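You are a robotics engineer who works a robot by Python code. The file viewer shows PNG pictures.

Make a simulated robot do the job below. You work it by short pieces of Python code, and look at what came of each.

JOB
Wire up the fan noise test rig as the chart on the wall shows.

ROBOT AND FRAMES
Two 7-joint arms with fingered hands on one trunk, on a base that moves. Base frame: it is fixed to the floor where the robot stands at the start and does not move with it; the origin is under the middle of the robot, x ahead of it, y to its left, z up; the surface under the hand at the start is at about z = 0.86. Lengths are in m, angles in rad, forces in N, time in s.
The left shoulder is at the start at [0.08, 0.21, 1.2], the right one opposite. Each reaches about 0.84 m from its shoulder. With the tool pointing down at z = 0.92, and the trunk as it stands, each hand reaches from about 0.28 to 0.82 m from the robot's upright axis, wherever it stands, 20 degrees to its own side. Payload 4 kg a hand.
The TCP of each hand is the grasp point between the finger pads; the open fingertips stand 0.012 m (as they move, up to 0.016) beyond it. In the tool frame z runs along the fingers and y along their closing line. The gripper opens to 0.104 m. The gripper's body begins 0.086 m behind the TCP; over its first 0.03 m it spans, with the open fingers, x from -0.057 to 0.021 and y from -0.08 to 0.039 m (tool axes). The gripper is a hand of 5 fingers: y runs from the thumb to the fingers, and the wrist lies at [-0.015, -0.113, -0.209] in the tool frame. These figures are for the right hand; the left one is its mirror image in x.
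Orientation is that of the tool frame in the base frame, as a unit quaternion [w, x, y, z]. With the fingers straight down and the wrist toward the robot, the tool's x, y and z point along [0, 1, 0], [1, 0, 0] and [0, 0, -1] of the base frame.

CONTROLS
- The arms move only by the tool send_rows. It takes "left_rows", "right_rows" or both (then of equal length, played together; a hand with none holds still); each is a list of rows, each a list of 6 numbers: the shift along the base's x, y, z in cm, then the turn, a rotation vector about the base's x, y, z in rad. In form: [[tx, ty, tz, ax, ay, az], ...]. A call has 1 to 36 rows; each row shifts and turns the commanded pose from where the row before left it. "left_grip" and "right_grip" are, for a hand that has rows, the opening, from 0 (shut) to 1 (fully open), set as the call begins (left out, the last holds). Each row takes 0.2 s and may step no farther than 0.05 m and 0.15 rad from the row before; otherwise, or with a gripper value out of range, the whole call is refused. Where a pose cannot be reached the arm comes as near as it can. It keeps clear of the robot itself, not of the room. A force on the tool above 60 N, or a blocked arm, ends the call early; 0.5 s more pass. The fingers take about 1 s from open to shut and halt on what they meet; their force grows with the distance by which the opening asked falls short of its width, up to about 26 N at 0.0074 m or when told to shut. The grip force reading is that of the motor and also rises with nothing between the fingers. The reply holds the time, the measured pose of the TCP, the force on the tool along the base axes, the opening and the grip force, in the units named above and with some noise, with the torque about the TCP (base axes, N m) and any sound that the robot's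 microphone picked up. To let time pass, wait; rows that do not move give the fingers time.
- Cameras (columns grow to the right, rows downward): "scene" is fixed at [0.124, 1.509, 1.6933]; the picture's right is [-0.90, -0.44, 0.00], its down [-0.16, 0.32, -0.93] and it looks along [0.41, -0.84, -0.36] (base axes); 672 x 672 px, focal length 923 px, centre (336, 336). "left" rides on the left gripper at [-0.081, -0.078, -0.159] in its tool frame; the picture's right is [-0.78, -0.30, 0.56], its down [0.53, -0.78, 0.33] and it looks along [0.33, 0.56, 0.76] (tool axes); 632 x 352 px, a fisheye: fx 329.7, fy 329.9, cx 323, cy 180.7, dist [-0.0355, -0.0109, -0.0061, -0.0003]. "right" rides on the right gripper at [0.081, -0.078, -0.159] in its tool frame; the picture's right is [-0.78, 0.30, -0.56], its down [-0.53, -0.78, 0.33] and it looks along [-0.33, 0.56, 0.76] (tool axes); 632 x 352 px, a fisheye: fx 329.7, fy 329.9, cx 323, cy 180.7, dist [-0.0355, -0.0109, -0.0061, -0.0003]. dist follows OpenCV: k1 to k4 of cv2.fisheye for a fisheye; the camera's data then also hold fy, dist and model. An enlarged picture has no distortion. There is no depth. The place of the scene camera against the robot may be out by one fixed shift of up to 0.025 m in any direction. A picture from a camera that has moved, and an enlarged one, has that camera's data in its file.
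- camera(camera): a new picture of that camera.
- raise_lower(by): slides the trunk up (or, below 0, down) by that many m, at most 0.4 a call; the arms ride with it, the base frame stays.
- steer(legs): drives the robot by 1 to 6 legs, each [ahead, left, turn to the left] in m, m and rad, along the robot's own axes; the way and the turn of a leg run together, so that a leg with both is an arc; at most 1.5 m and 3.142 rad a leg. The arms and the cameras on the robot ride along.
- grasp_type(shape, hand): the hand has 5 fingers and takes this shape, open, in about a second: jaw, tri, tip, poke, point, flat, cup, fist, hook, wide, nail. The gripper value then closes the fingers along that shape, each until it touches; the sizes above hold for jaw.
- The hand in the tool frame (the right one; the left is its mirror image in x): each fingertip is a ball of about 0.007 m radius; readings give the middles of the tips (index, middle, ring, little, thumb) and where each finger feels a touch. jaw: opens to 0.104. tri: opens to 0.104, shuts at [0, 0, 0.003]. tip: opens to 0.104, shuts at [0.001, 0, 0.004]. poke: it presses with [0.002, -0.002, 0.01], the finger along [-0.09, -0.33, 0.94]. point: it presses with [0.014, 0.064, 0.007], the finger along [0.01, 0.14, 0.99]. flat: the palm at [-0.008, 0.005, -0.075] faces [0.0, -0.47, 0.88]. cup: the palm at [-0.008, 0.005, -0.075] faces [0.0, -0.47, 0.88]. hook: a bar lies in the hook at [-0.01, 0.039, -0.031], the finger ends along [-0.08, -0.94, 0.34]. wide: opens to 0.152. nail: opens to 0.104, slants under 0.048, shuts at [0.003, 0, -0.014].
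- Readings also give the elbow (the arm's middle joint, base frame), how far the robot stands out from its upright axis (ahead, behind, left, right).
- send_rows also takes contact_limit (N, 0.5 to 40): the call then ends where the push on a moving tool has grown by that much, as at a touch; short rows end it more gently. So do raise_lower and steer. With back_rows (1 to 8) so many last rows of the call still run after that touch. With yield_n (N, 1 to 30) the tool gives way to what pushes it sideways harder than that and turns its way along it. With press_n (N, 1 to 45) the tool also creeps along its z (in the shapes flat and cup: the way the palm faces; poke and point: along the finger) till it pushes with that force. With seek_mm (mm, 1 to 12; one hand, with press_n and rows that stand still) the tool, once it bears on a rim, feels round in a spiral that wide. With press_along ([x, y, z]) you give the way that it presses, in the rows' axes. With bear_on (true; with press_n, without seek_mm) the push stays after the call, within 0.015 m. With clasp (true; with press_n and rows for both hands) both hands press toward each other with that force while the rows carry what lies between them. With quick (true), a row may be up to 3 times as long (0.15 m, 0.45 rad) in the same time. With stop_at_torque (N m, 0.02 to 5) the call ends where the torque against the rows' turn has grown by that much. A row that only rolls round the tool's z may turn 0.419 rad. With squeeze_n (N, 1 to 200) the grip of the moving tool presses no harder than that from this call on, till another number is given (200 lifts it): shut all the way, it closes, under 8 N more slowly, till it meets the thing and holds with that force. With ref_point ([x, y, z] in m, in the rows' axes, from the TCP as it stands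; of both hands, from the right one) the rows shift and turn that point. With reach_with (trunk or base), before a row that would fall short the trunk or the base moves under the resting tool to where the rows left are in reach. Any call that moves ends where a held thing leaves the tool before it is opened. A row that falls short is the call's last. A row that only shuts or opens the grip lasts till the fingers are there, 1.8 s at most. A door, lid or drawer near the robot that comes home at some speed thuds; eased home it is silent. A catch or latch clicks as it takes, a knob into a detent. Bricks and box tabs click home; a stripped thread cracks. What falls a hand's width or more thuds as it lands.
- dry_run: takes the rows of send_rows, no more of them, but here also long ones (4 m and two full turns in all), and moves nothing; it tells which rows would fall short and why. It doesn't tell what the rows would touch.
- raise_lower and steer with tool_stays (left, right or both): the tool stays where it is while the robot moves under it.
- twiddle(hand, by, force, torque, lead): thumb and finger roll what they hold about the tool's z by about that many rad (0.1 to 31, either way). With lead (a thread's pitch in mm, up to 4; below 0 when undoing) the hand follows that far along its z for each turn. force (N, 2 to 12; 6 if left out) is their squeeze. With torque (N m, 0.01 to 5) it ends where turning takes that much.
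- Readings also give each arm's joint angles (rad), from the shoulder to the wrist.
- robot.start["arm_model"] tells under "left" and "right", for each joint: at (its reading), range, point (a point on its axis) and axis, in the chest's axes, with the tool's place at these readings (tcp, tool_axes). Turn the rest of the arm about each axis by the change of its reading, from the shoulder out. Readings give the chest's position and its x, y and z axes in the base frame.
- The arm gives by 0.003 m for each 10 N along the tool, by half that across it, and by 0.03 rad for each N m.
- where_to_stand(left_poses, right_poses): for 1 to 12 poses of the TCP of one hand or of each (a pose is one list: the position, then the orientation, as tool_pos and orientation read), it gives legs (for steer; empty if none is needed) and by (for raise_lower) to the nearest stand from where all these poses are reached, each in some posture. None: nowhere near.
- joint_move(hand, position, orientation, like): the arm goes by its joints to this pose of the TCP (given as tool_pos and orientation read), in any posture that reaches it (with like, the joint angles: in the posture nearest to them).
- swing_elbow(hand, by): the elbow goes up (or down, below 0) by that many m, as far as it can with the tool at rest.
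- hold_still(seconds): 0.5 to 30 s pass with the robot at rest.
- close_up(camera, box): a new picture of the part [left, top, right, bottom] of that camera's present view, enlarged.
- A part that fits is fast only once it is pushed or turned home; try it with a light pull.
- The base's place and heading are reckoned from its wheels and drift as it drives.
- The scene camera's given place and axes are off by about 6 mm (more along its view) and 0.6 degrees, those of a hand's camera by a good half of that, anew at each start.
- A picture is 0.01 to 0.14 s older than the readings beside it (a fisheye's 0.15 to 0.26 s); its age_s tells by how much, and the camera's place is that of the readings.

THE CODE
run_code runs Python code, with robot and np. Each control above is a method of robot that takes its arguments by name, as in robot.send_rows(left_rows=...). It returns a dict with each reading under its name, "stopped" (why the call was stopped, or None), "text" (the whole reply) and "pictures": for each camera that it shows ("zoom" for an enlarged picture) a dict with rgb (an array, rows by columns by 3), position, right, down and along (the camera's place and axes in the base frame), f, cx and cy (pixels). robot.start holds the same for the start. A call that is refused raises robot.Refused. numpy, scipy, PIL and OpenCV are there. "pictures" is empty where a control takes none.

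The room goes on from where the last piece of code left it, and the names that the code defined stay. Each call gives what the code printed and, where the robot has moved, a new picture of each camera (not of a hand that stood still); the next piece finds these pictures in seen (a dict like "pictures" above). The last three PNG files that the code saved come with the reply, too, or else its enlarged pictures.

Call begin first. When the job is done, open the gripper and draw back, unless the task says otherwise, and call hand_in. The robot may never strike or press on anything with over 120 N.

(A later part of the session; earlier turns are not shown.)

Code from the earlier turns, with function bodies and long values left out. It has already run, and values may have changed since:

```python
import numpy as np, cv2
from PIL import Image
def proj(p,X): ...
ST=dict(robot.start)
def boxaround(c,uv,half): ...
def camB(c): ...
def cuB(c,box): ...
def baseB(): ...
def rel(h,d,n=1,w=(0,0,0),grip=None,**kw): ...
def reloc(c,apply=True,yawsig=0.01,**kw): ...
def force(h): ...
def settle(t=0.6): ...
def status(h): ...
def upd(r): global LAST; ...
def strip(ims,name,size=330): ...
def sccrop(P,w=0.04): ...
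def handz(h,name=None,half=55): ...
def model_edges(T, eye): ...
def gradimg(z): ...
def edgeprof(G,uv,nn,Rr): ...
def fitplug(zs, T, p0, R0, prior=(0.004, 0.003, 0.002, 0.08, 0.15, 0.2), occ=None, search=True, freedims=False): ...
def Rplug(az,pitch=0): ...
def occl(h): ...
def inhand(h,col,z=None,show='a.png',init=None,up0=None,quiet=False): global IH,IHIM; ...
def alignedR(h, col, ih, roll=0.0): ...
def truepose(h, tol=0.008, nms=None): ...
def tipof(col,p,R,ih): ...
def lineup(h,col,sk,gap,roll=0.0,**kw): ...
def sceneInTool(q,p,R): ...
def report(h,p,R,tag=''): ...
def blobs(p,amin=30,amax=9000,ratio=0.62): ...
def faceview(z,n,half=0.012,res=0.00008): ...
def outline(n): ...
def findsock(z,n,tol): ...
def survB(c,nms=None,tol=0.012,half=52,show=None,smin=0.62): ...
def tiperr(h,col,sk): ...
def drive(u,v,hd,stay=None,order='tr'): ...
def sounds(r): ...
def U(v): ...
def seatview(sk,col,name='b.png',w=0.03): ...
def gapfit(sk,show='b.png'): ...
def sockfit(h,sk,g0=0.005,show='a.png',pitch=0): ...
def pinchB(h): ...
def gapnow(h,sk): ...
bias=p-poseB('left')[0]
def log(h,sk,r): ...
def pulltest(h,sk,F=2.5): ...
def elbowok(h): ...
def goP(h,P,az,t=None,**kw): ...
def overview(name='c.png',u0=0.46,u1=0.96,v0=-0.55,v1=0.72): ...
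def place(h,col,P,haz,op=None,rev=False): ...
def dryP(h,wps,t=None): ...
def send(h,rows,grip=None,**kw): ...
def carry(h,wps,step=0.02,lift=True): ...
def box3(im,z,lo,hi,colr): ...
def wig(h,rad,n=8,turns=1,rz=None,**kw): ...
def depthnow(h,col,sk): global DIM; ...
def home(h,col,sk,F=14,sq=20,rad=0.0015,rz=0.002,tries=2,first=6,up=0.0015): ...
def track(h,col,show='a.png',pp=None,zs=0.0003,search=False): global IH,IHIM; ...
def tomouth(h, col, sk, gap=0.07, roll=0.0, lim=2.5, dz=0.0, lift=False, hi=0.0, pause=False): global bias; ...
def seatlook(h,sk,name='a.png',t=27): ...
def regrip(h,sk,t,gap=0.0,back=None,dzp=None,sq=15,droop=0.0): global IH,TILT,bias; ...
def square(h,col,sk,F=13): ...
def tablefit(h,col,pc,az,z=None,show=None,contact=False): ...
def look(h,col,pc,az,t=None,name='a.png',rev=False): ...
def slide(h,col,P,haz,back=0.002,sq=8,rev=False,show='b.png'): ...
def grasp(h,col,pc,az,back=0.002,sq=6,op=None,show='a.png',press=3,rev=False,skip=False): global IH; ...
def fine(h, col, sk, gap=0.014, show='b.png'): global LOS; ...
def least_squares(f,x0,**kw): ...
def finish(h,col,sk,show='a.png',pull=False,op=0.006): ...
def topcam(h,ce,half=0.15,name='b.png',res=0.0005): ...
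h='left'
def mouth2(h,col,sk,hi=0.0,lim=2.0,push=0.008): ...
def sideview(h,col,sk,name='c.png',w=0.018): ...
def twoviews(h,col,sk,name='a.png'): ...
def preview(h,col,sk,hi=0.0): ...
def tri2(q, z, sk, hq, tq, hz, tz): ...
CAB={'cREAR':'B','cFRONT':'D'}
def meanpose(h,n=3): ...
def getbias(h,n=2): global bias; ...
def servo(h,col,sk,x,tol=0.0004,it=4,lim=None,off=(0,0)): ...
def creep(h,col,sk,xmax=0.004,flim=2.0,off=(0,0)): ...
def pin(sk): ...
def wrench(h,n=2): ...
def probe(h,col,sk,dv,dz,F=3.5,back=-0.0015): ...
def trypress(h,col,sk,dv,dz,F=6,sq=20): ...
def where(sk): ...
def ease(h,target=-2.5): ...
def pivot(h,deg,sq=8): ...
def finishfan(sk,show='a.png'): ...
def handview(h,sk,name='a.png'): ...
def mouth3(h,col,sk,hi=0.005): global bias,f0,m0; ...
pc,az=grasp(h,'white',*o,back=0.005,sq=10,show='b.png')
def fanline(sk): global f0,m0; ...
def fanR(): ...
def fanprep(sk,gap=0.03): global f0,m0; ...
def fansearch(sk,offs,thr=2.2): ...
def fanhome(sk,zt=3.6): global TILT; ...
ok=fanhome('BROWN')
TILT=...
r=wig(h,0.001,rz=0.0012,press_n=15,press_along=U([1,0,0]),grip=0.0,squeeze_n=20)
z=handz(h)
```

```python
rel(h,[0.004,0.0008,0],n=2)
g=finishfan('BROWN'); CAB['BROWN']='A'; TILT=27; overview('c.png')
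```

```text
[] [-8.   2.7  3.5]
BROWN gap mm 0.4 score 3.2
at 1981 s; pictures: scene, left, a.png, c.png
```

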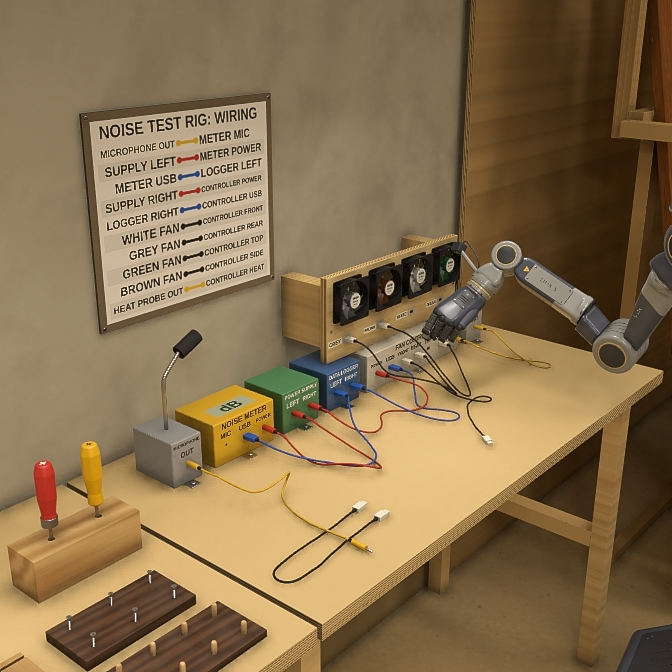

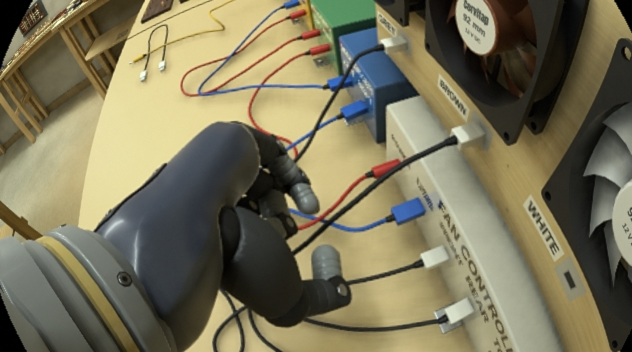

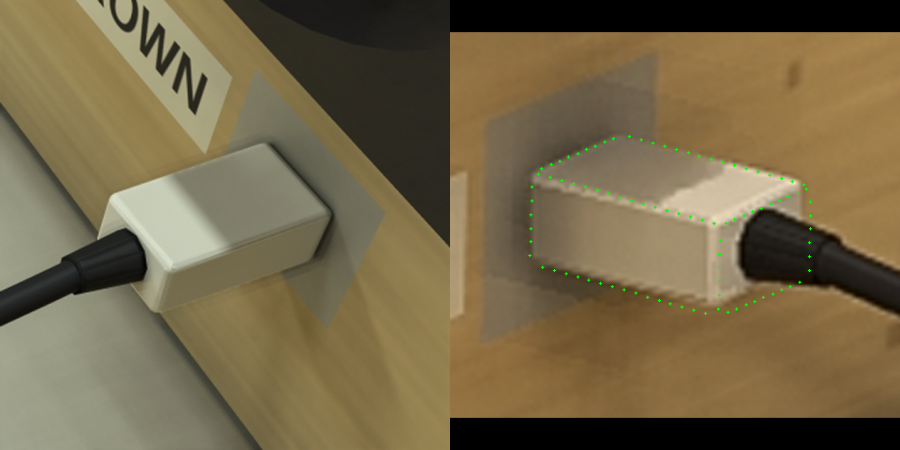

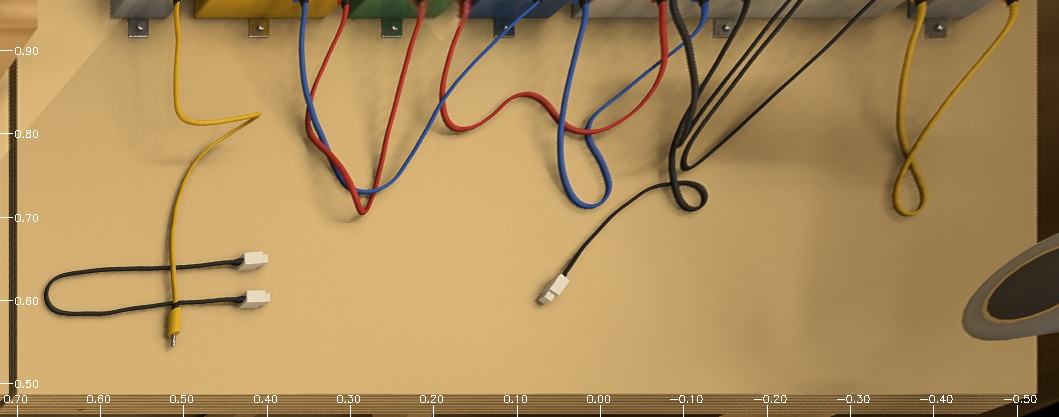

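```python
goP(h,[0.72,-0.05,1.0],-10,t=27)
drive(0.160,0.37,-35)
goP(h,[0.78,0.47,0.98],-10,t=27); settle(); reloc(h,tol=0.025); print(baseB())
TILT=8
goP(h,[0.64,0.50,0.96],-90); print(ST['left_joint angles'])
dryP(h,[([0.63,0.51,0.94],-140),([0.617,0.528,0.926],-183),([0.572,0.51,0.90],-183),([0.572,0.51,0.868],-183),([0.572,0.51,0.90],-183),([0.62,0.46,0.95],-130),([0.72,0.42,0.97],-70),([0.83,0.46,0.88],0)])
```

```text
base [  0.1688   0.3578 -34.6825] None
reloc ['mMIC'] du,dv mm [  5.1 -11.5] yaw deg -0.0 dz 0.0 maxres mm 0.0
[  0.1636   0.3688 -34.6825]
[0.3, -0.127, 0.548, 2.279, 0.305, -1.543, -0.086]
22 left hand would fall short: row 19, 20, 21, 22 (row 19: joint 1 at its end (1 is at the shoulder); short by 0.009 m and 0.07 rad; another posture of the arm reaches the last pose; with reach_with the robot looks for a place from which the rows are in reach)
at 1992 s; pictures: scene, right, left, 3281_zoom.png
```

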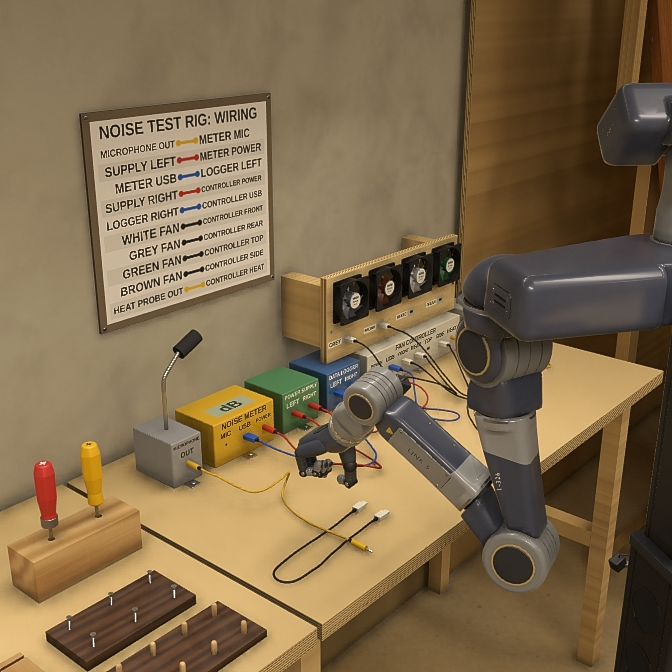

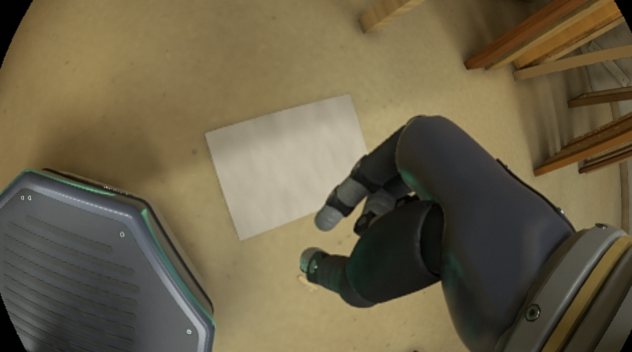

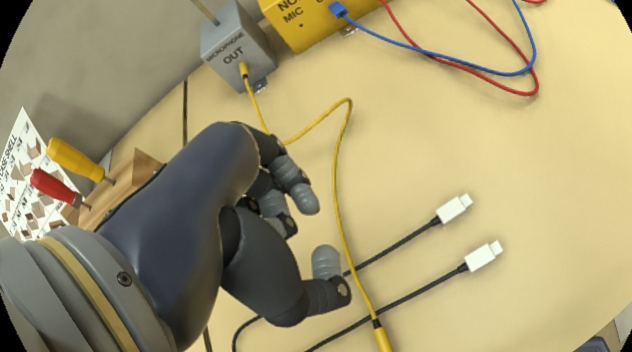

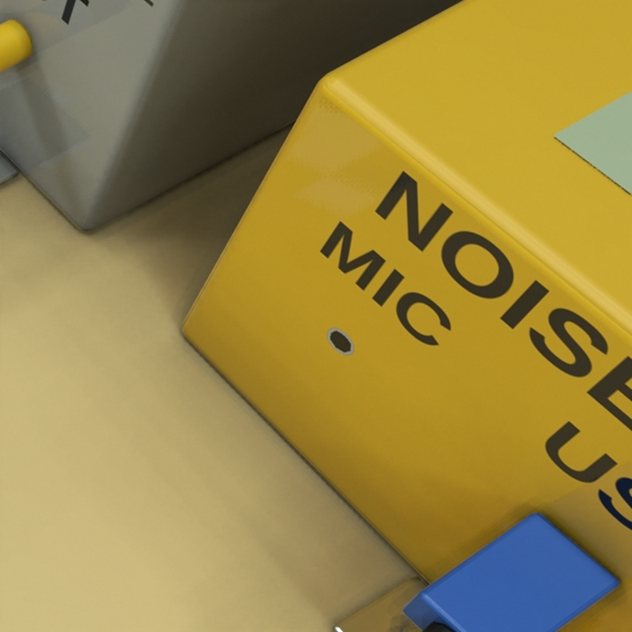

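```python
goP(h,[0.63,0.51,0.94],-140)
o=look(h,'yellow',[0.572,0.510],-183); print(o,ST['left_joint angles'])
pc,az=o; az=az-360 if az>0 else az
pc,az=grasp(h,'yellow',pc,az,back=0.002,sq=7,show='b.png'); print(elbowok(h),ST['left_joint angles'])
dryP(h,[([0.572,0.51,0.90],-183),([0.62,0.46,0.95],-130),([0.72,0.42,0.97],-70),([0.80,0.44,0.90],-35),([0.83,0.45,0.868],-25)])
```

```text
no plug found
None [1.758, 0.529, -0.997, 1.642, 1.18, -2.016, -1.351]
Traceback (most recent call last):
  File "code234", line 3, in <module>
    pc,az=o; az=az-360 if az>0 else az
    ^^^^^
TypeError: cannot unpack non-iterable NoneType object
at 1998 s; pictures: scene, left, a.png
```

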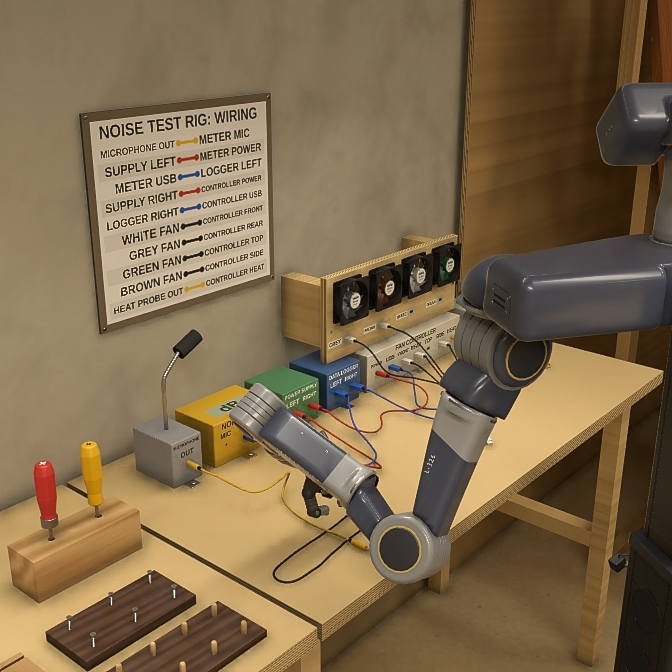

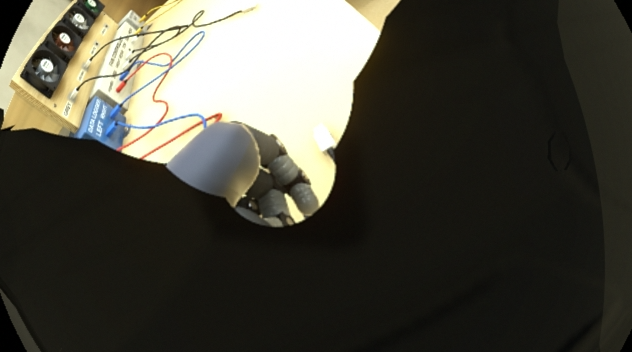

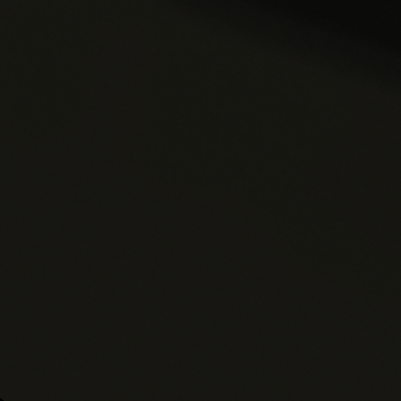

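```python
goP(h,[0.64,0.51,0.95],-150); goP(h,[0.66,0.50,0.97],-90); goP(h,[0.68,0.50,0.98],-20,t=20)
drive(0.162,0.14,-35)
goP(h,[0.78,0.44,0.98],-10,t=27); settle(); reloc(h,tol=0.025); print(baseB())
TILT=10
dryP(h,[([0.53,0.49,0.926],-3),([0.572,0.51,0.868],-3),([0.572,0.51,0.90],-3),([0.63,0.45,0.95],40),([0.72,0.42,0.95],75),([0.78,0.43,0.868],85)])
dryP(h,[([0.86,0.4563,0.903],0),([0.928,0.4563,0.903],0)],t=23)
o=look(h,'yellow',[0.572,0.510],177,rev=True); print(o)
```

```text
base [  0.1651   0.1446 -34.6825] None
go: off by [ 0.0036 -0.0021 -0.002 ] 0.007
reloc ['mMIC'] du,dv mm [0.4 1.4] yaw deg 0.0 dz 0.0 maxres mm 0.0
[  0.1646   0.1433 -34.6825]
12 every row is in reach
2 every row is in reach
yellow centre [0.5711 0.5137] az 179.25 len 0.0288 wid 0.0059
look fit [0.5711 0.5163 0.8662] 179.7 inl 0.95
(array([0.5711, 0.5163, 0.8662]), np.float64(179.65917486885317))
at 2013 s; pictures: scene, right, left, a.png
```

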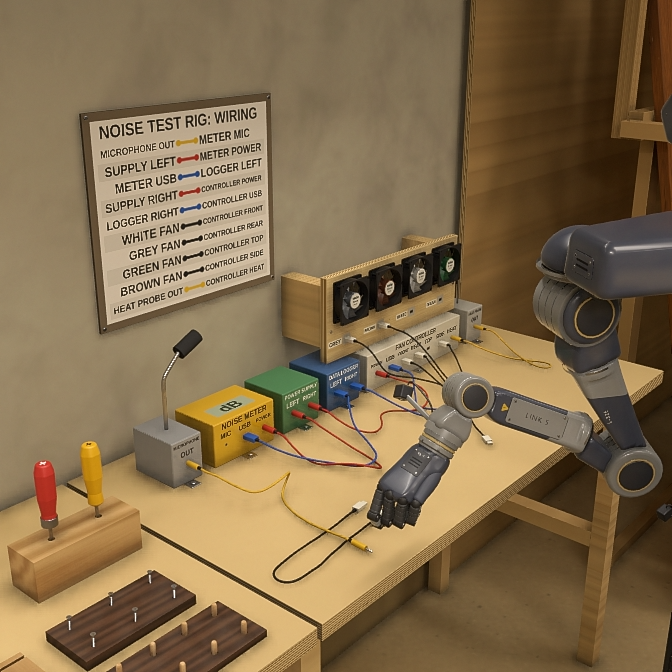

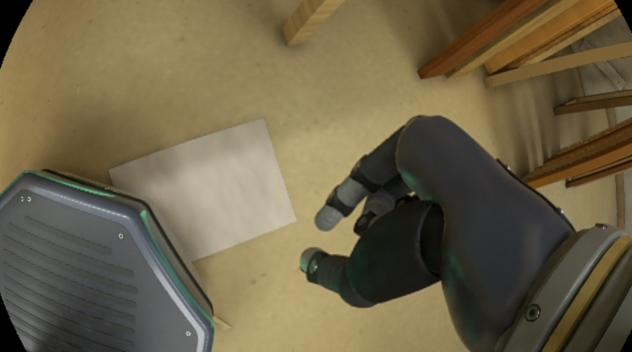

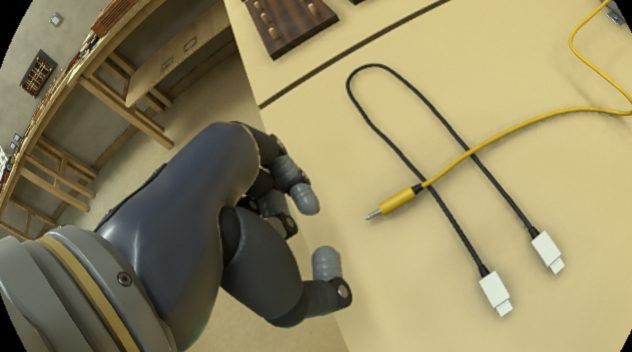

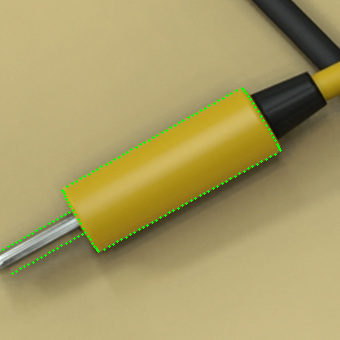

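```python
pc,az=grasp(h,'yellow',o[0],o[1]-360 if o[1]>0 else o[1],back=0.0,sq=7,show='b.png',rev=True)
if 0.003<ST['left_opening']<0.007:
    ok=carry(h,[([0.59,0.47,0.92],25),([0.65,0.40,0.92],65),([0.70,0.375,0.885],88)])
    c2,a2=place(h,'yellow',[0.708,0.37],90,rev=True); rel(h,[0,0,0.06],n=3)
    goP(h,[0.70,0.40,0.96],0,t=15); TILT=23; goP(h,[0.70,0.42,0.95],-90); o=look(h,'yellow',c2,a2); print(o)
overview('c.png')
```

```text
tips mid [0.5714 0.516  0.8679] want [0.5711 0.5163 0.8683]
tablefit [0.5707 0.5174 0.8663] 179.6 inl 0.92 rel. pinch mm [ 0.7 -1.3 -3.4]
left open 0.0056 grip 6.9 tips [-0.0044, 0.0079, -0.0147] [-0.003, -0.0116, -0.0154] touch [[-0.0029, 0.0049, -0.0118], None, None, None, [-0.0017, -0.0064, -0.0138]] F [-0.1  0.2  2.5]
tablefit [0.5687 0.5159 0.8662] 175.9 inl 0.93 rel. pinch mm [ 1.1 -0.8 -2.6]
 front (fwd,left,up) mm [-15.    1.7  -2.6] yaw 176.4 pitch 0.1 roll -0.2
carried, opening 0.0044
tablefit [0.7108 0.3752 0.866 ] -106.3 inl 0.57 rel. pinch mm [-6.6 -1.2 -3.4]
yellow centre [0.7076 0.3696] az -112.81385212341803 len 0.0291 wid 0.0059
look fit [0.7102 0.3688 0.8659] -112.9 inl 1.00
(array([0.7102, 0.3688, 0.8659]), np.float64(-112.86429301814256))
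at 2047 s; pictures: scene, left, b.png, a.png, c.png
```

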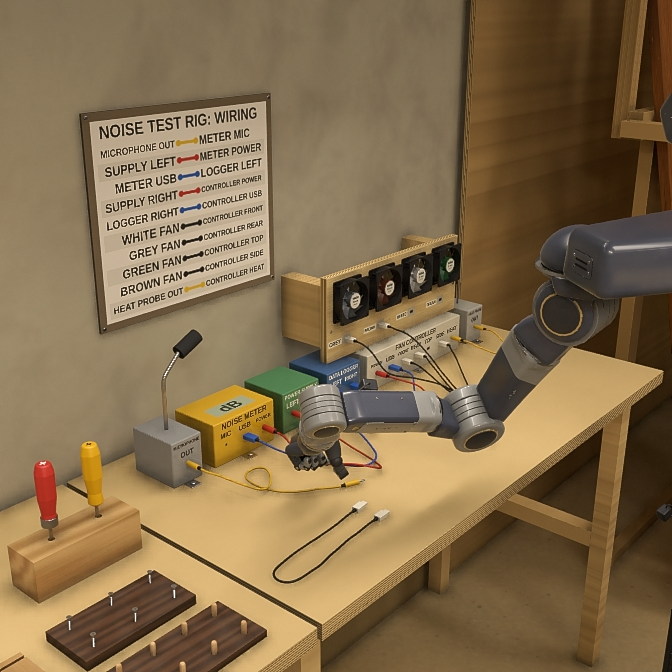

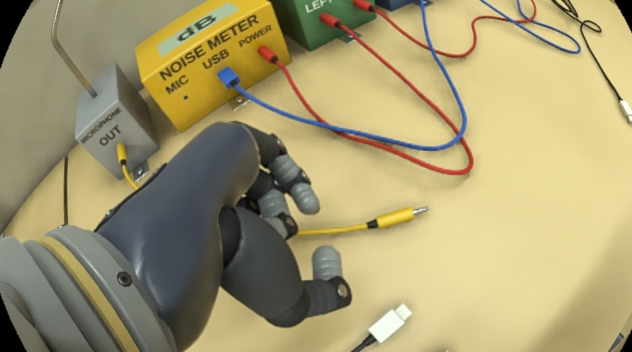

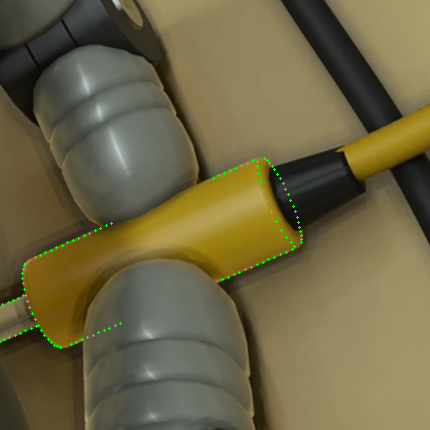

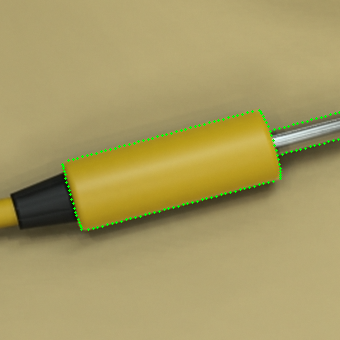

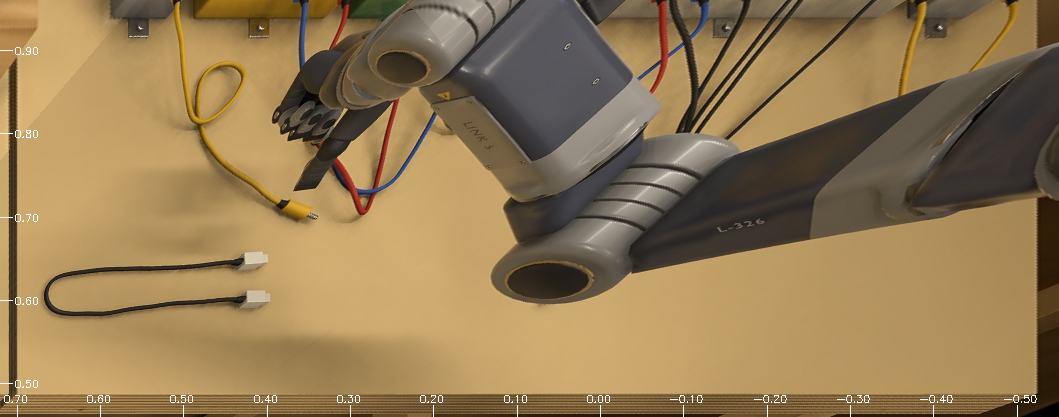

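```python
pc,az=grasp(h,'yellow',*o,back=0.004,sq=7,show='b.png')
if 0.003<ST['left_opening']<0.007:
    ok=carry(h,[([0.72,0.39,0.93],-70),([0.77,0.43,0.935],-20),([0.83,0.455,0.925],0)])
    settle(0.5); track(h,'yellow',search=True,show='b.png')
    Image.fromarray(sccrop(np.array([0.82,0.48,0.89]),0.13)['rgb']).save('a.png')
```

```text
tips mid [0.7127 0.3727 0.8684] want [0.7118 0.3725 0.8683]
tablefit [0.7096 0.3688 0.8662] -113.1 inl 0.95 rel. pinch mm [ 4.1 -1.8 -3.1]
left open 0.0043 grip 6.5 tips [-0.0033, 0.0065, -0.014] [-0.0033, -0.0117, -0.0157] touch [[-0.0028, 0.0038, -0.0119], None, None, None, [-0.0045, -0.0078, -0.0123]] F [0.4 0.6 3.3]
tablefit [0.7084 0.3682 0.8662] -116.1 inl 0.92 rel. pinch mm [ 5.   0.  -2.6]
 front (fwd,left,up) mm [19.  -1.  -2.7] yaw -3.1 pitch -0.2 roll -0.2
carried, opening 0.0042
track inl 0.93 front (fwd,left,up) mm [19.2 -1.5 -2.8] yaw -2.1 pitch -0.5 roll -0.2
at 2065 s; pictures: scene, left, b.png, a.png
```

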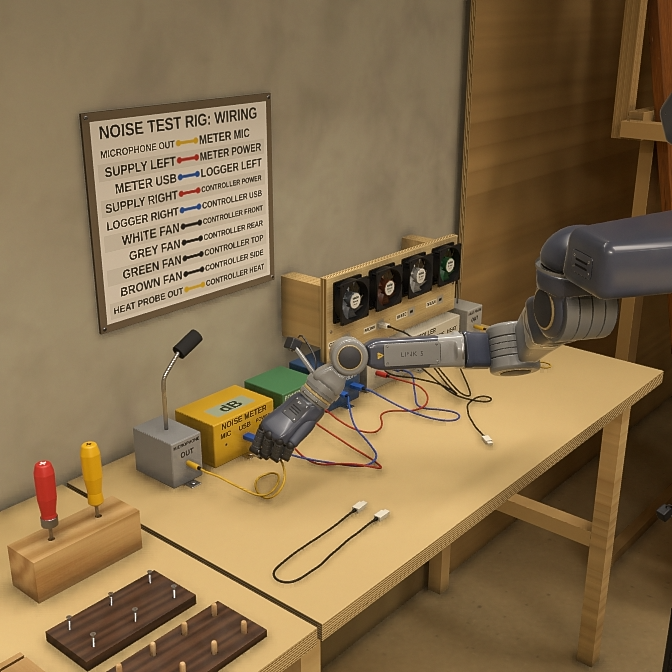

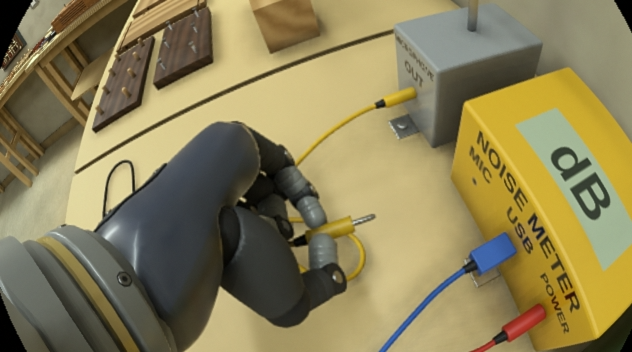

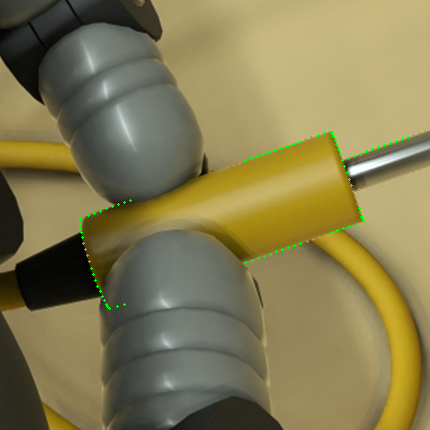

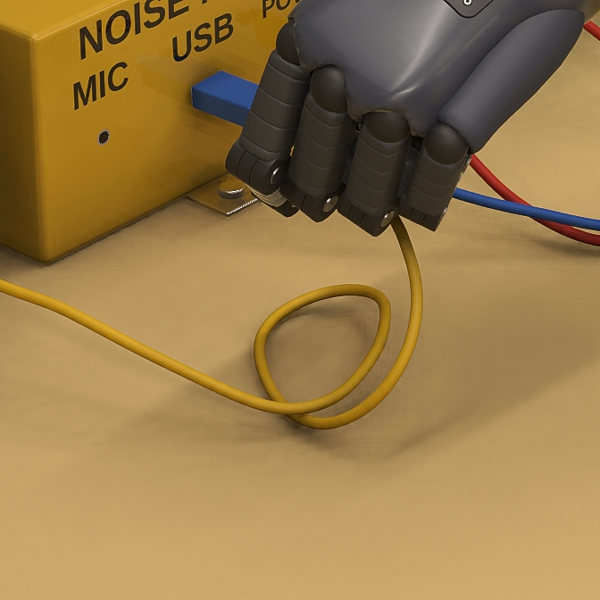

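```python
def line3(h,col,sk,hi=0.008,x=-0.0025):
    global bias
    e=tomouth(h,col,sk,gap=0.05,pause=True,hi=hi); servo(h,col,sk,-0.013,tol=0.001,it=2); e,sc=fine(h,col,sk)
    er=tiperr(h,col,sk)/1000+bias; ev=e[1]-LOS[1]/LOS[2]*(e[2]-er[2]); print('v by picture %.1f, by readings %.1f; z %.1f %.1f'%(ev*1000,er[1]*1000,e[2]*1000,er[2]*1000))
    if abs(ev-er[1])>0.004 or sc<0.6: print('large error, stop'); return False
    bias=bias+[0,ev-er[1],0]; servo(h,col,sk,x,tol=0.0006,it=3); settle(0.5); return True
if line3(h,'yellow','mMIC'): handview(h,'mMIC','a.png'); print(tiperr(h,'yellow','mMIC')+bias*1000); status(h)
```

```text
track inl 0.93 front (fwd,left,up) mm [19.1 -1.5 -3. ] yaw -2.3 pitch -1.2 roll -0.2
truepose ['mMIC'] shift mm [ 1.  -1.6 -0. ] vs tcp reading [ 0.2 -1.2  0.4] maxres 0.01
tip-socket mm [-49.5  -1.5   8.4] axis [ 1.    -0.008 -0.01 ] open 0.0042
servo 1 [-13.8   0.1   0.4]
track inl 0.94 front (fwd,left,up) mm [19.3 -1.6 -3.4] yaw -2.2 pitch -0.8 roll -0.2
fine: tip-socket [-12.4  -0.2  -0.5] score 0.90 socket shift [-1.5  0.3  0. ]
v by picture -0.3, by readings -0.3; z -0.5 -0.3
servo 2 [-1.6  0.7 -0.7]
px/mm: u [ 35.3 -12.3] v [-13.5 -31.8] z [ -1.9 -15.7]
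[-1.7007  0.6869 -0.8055]
left open 0.0041 grip 3.3 tips [-0.0047, 0.0078, -0.0132] [-0.0025, -0.0123, -0.015] touch [[-0.0029, 0.0028, -0.0113], None, None, None, [-0.0021, -0.0076, -0.0125]] F [-0.9 -0.3 -0.5]
at 2071 s; pictures: scene, left, b.png, a.png
```

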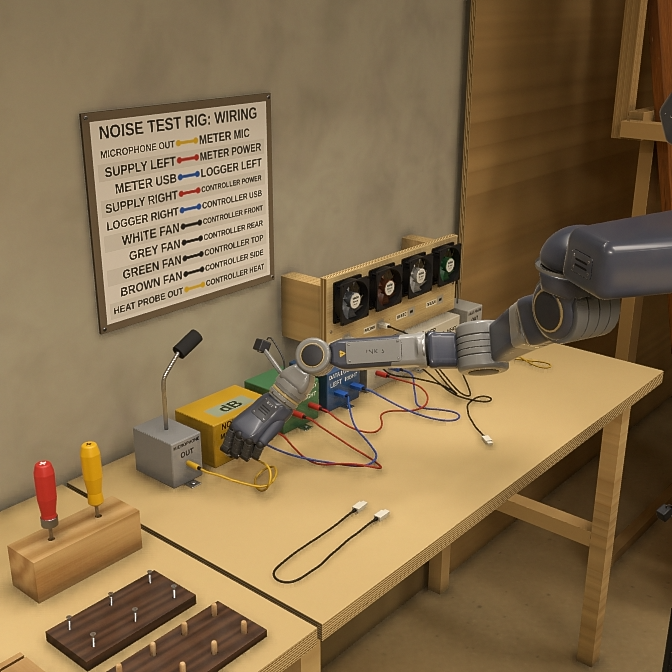

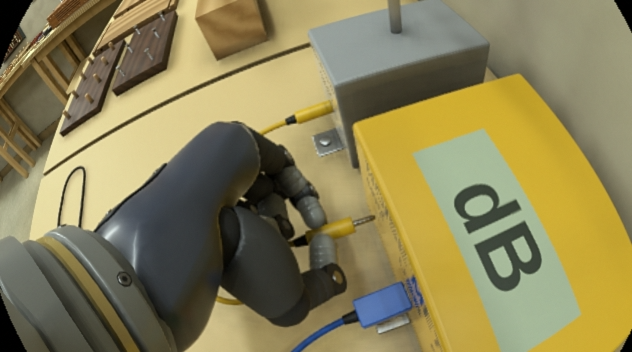

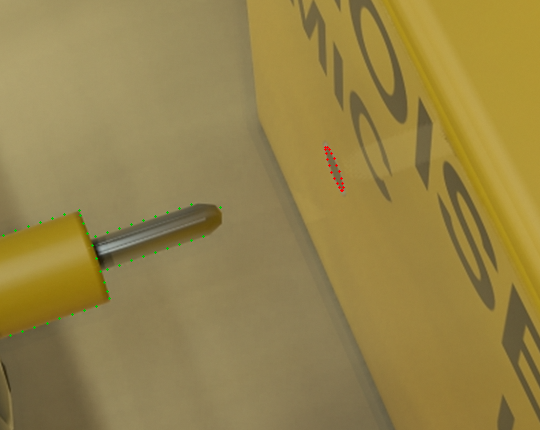

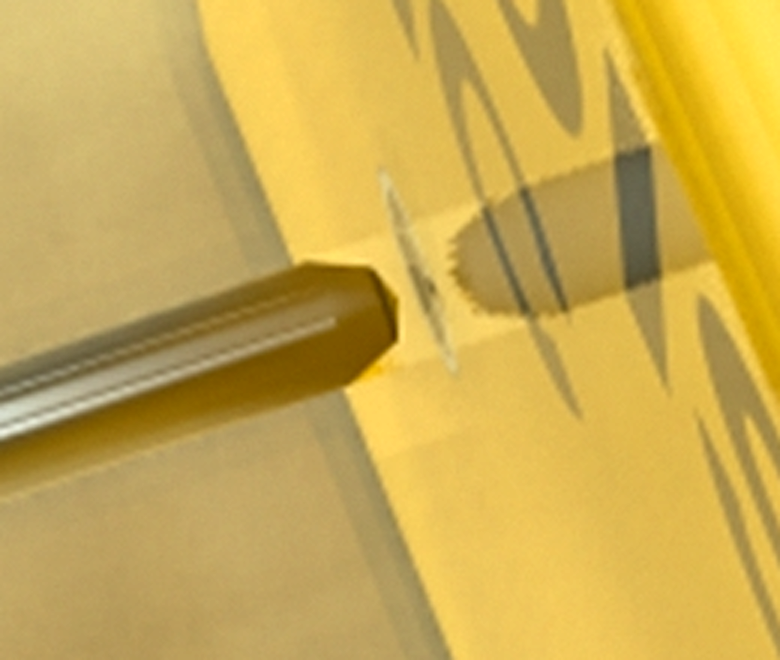

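```python
rel(h,[0.0003,0,0.0007],n=1); rel(h,[0.0027,0.0,0.0],n=4); settle(0.5); print(tiperr(h,'yellow','mMIC')+bias*1000,depthnow(h,'yellow','mMIC'),force(h)); handview(h,'mMIC','a.png')
```

```text
[ 1.6724 -0.423   0.9945] (np.float64(12.81890204765146), 0.9590163934426229) [-0.7032 -0.074  -0.8   ]
px/mm: u [ 35.6 -12.4] v [-13.4 -32.2] z [ -2.3 -15.4]
at 2073 s; pictures: scene, a.png
```

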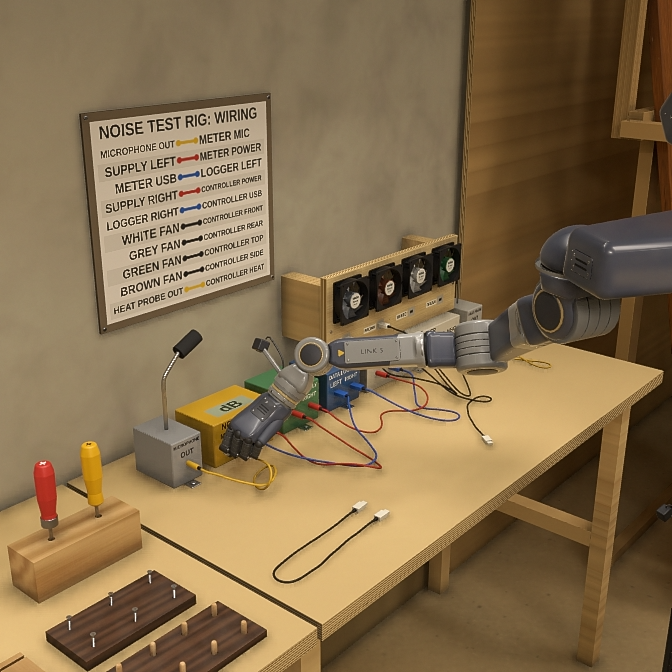

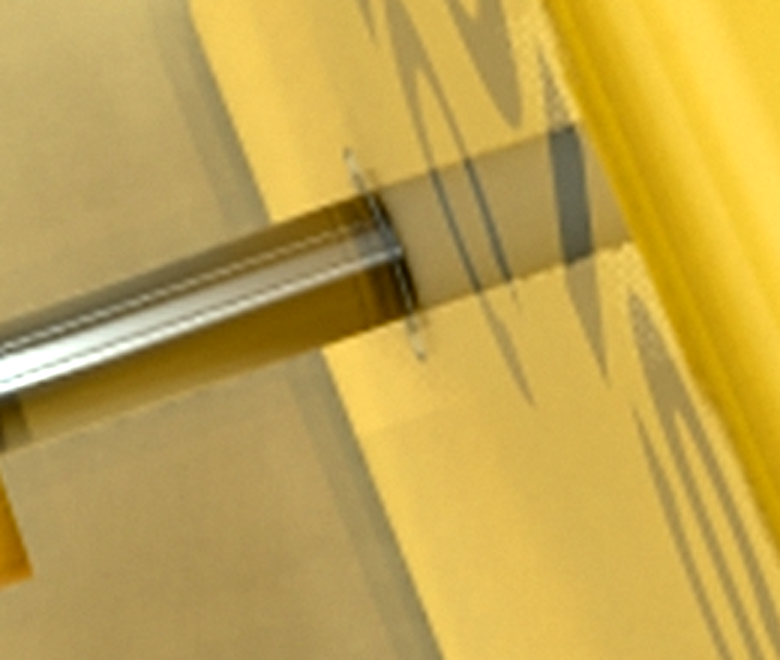

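```python
r=rel(h,[0.003,0,0.0],n=5,contact_limit=1.5); settle(0.5); g=depthnow(h,'yellow','mMIC'); print(g,pin('mMIC'))
rel(h,[0,0,0],n=5,grip=0.0,squeeze_n=20); status(h)
ok=home(h,'yellow','mMIC',up=0.0,rad=0.001,rz=0.0013,tries=2); print(ok); Image.fromarray(DIM).save('b.png')
if ok: g=finish(h,'yellow','mMIC',op=0.005)
```

```text
(np.float64(11.662475218703229), 0.9327731092436975) [-30.3   2.4   5. ]
left open 0.0036 grip 9.3 tips [-0.004, 0.0067, -0.0129] [-0.0025, -0.0123, -0.015] touch [[-0.0006, 0.002, -0.0088], None, None, None, [-0.0041, -0.0077, -0.01]] F [ 0.  -0.5  0.8]
pinch [-25.5   1.9   3.3] gap 8.2 (0.94) F [-2.7 -1.4 -0.3] op 0.0025 g 20.0 [] 
pinch [-18.9   1.6   4.8] gap 4.9 (0.90) F [-11.3  -1.9   0.4] op 0.0018 g 20.3 [] 
pinch [-13.6   0.7   3. ] gap 1.0 (0.96) F [-13.3  -2.7   2.9] op 0.0018 g 19.8 ['heard: snap'] 
True
square [-13.7   0.6   3.1] [-12.7  -0.7   0.5] gap 1.1
mMIC gap mm 0.5 score 3.4
at 2094 s; pictures: scene, left, b.png, a.png
```

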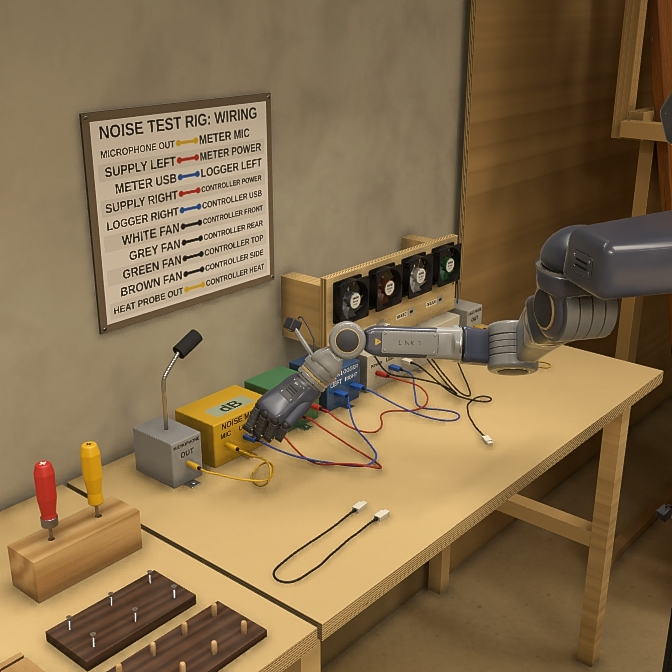

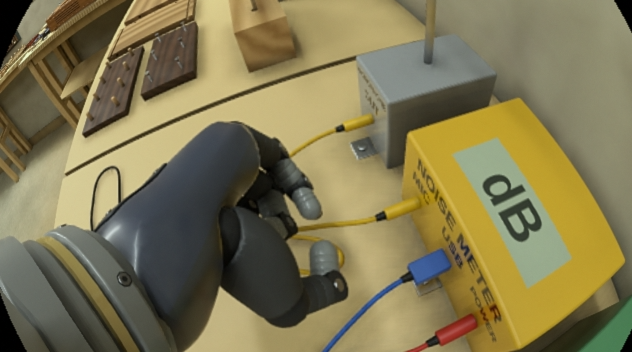

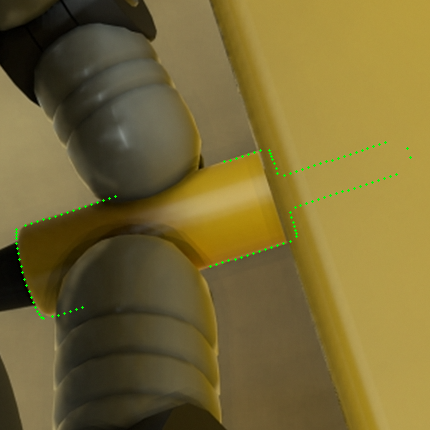

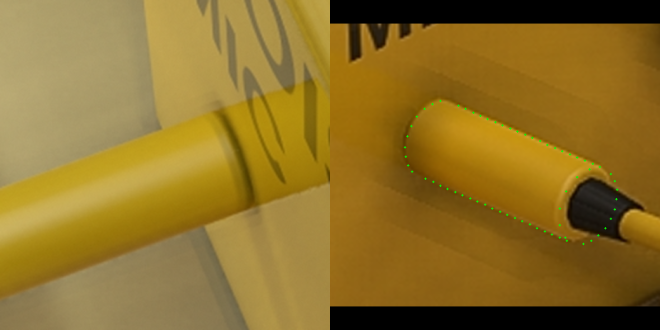

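```python
TILT=15
goP(h,[0.72,0.44,0.98],-40); o=look(h,'white',[0.600,0.421],-95); print(o)
pc,az=grasp(h,'white',*o,back=0.003,sq=14,show='b.png')
if 0.007<ST['left_opening']<0.0115:
    ok=carry(h,[([0.62,0.44,1.0],-90),([0.66,0.47,1.10],-70)],step=0.02)
    r=upd(robot.raise_lower(by=0.18)); print(pinchB(h),ST['left_opening'])
    dryP(h,[([0.67,0.46,1.33],-60),([0.67,0.45,1.41],-60)])
    goP(h,[0.67,0.46,1.33],-60,step=0.012); goP(h,[0.67,0.45,1.41],-60,step=0.012); settle(1.5); print(ST['left_opening'])
    Image.fromarray(sccrop(np.array([0.66,0.46,0.91]),0.08)['rgb']).save('a.png')
```

```text
go: off by [-0.0043  0.0016 -0.0012] 0.008
white centre [0.6026 0.4168] az -89.25 len 0.0304 wid 0.0143
look fit [0.6009 0.4211 0.8652] -90.2 inl 0.85
(array([0.6009, 0.4211, 0.8652]), np.float64(-90.1832912142337))
tips mid [0.5984 0.4239 0.8684] want [0.6009 0.4241 0.8683]
tablefit [0.602  0.4221 0.8654] -89.4 inl 0.85 rel. pinch mm [ 1.4  2.5 -3.3]
left open 0.0093 grip 13.5 tips [-0.005, 0.011, -0.0143] [-0.0036, -0.0126, -0.0151] touch [[-0.0009, 0.007, -0.0082], None, None, None, [-0.0008, -0.0079, -0.0122]] F [-0.8  1.2  5.6]
tablefit [0.6019 0.4214 0.8657] -94.2 inl 0.84 rel. pinch mm [ 4.5  0.9 -3.1]
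 front (fwd,left,up) mm [15.5 -0.2 -3.2] yaw -4.0 pitch -0.3 roll 0.5
carried, opening 0.0098
[0.6614 0.4717 1.2783] 0.0098
2 left hand would fall short: row 2 (row 2: joint 1, 6 at its end (1 is at the shoulder); short by 0.056 m and 0.0 rad; another posture of the arm reaches the last pose; with reach_with the robot looks for a place from which the rows are in reach)
go: off by [ 0.0013  0.0049 -0.0444] 0.004
0.0096
at 2121 s; pictures: scene, right, left, b.png, a.png
```

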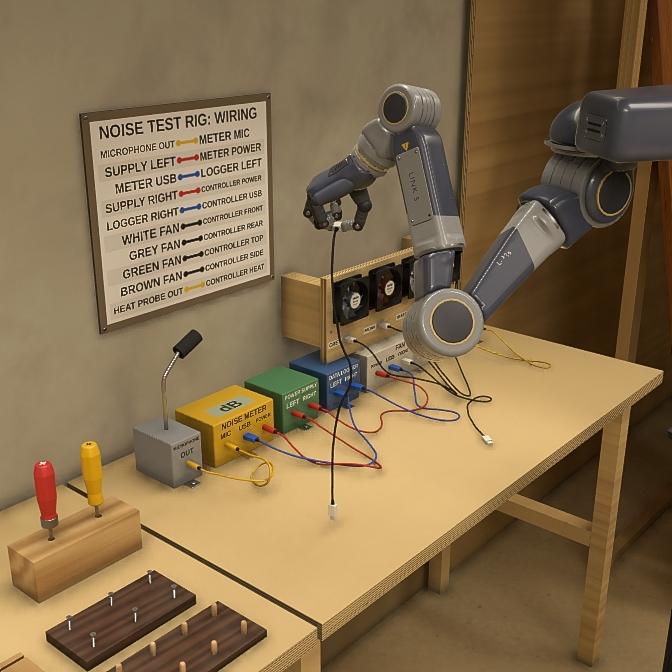

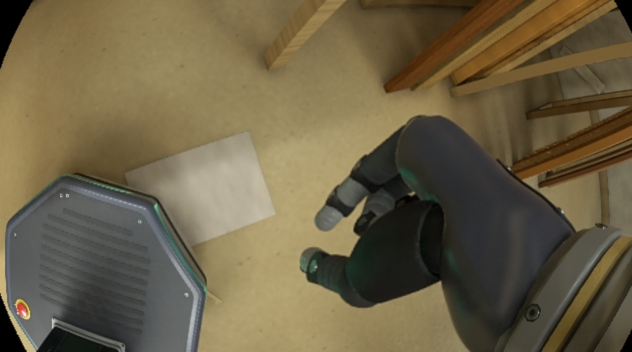

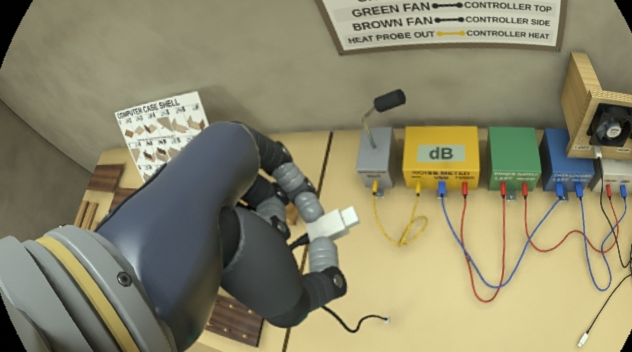

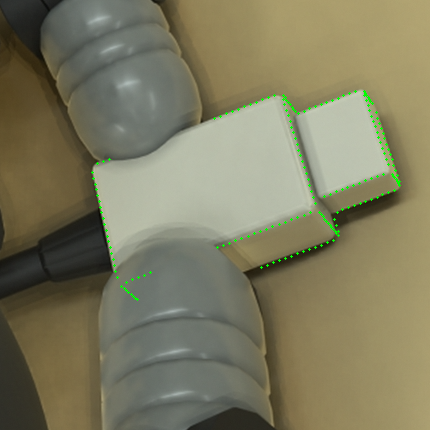

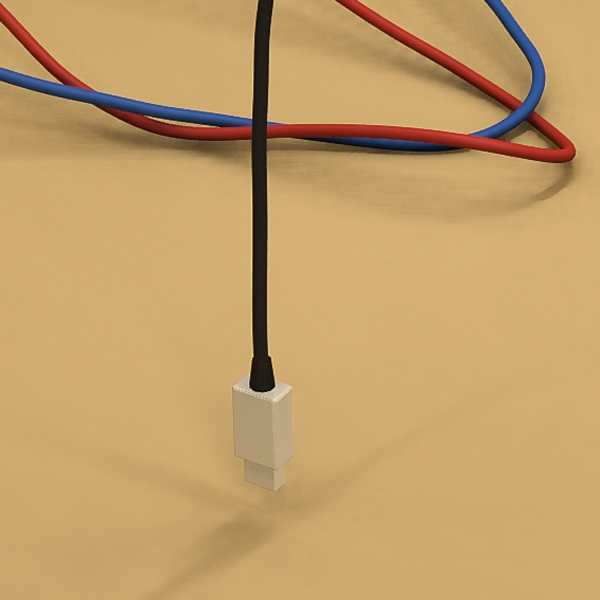

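```python
print(elbowok(h),ST['left_joint angles'])
r=upd(robot.swing_elbow(hand='left',by=0.2)); print(r['stopped'],elbowok(h),ST['left_joint angles'],pinchB(h),ST['left_opening'])
dryP(h,[([0.68,0.45,1.41],-60)]); dryP(h,[([0.68,0.45,1.41],-60),([0.68,0.33,1.41],-60)])
```

```text
[0.425  0.5095 1.2833] [1.829, 1.063, -0.55, 2.054, 0.948, -2.032, 0.709]
None [0.425  0.5095 1.2833] [1.829, 1.063, -0.55, 2.054, 0.948, -2.032, 0.71] [0.6711 0.4548 1.3653] 0.0096
1 every row is in reach
2 every row is in reach
at 2123 s; pictures: scene
```

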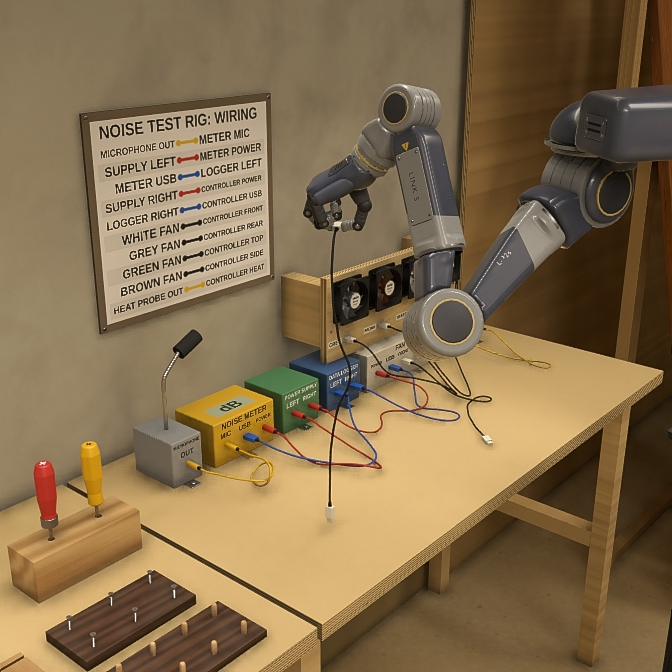

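```python
rel(h,[0,0,0],n=2,grip=0.0,squeeze_n=14)
goP(h,[0.69,0.42,1.41],-60,step=0.012); print(pinchB(h),elbowok(h),ST['left_joint angles'])
if pinchB(h)[2]>1.40:
    goP(h,[0.69,0.33,1.415],-60,step=0.012); settle(1.0); print(pinchB(h),ST['left_opening'])
```

```text
[0.6904 0.4201 1.4105] [0.4549 0.5328 1.3481] [1.754, 1.297, -0.604, 2.0, 1.072, -2.04, 0.946]
[0.6897 0.3312 1.4147] 0.0096
at 2128 s; pictures: scene, left
```

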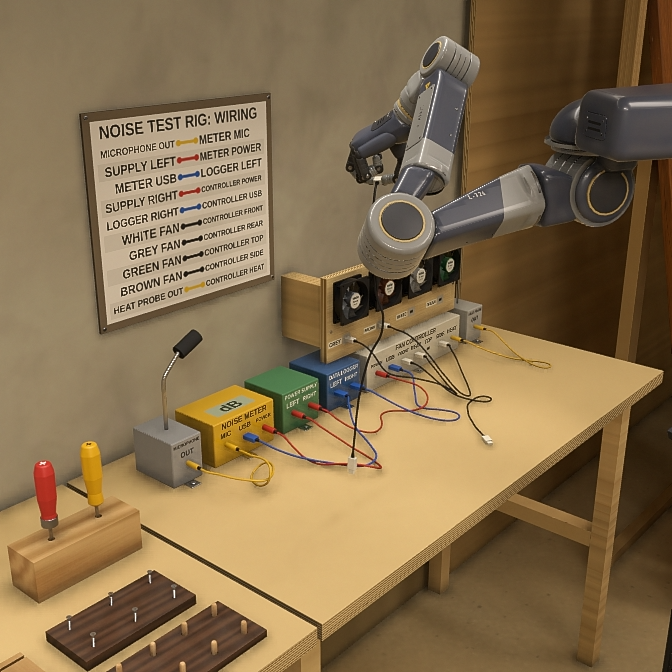

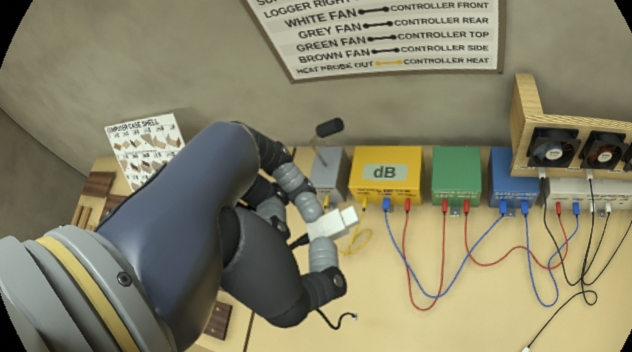

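```python
drive(0.162,-0.32,-35); settle(1.5); print(pinchB(h),ST['left_opening'])
dryP(h,[([0.74,-0.20,1.41],-55),([0.81,-0.30,1.385],-50)])
rel(h,[0,0,0],n=2,grip=0.0,squeeze_n=14)
goP(h,[0.74,-0.20,1.41],-55,step=0.01,astep=0.06); goP(h,[0.81,-0.30,1.385],-50,step=0.01,astep=0.06); settle(2.0); print(ST['left_opening'],pinchB(h))
q=sccrop(np.array([0.78,-0.26,0.90]),0.06); L=camB(h); z=cuB(h,boxaround(h,proj(L,[0.78,-0.26,0.90]),40)); strip([q,z],'a.png',600)
print(z['right'],z['down'])
dryP(h,[([0.805,-0.295,1.352],-50),([0.76,-0.24,1.32],-50),([0.70,-0.16,1.27],-50),([0.63,-0.16,1.17],-70),([0.60,-0.25,1.06],-85)])
```

```text
base [  0.1582  -0.3141 -34.396 ] None
[ 0.6836 -0.1221  1.4158] 0.0096
3 every row is in reach
0.0089 [ 0.8081 -0.2973  1.3861]
[ 0.3514 -0.8744 -0.3348] [-0.8689 -0.1711 -0.4646]
7 every row is in reach
at 2146 s; pictures: scene, right, left, a.png
```

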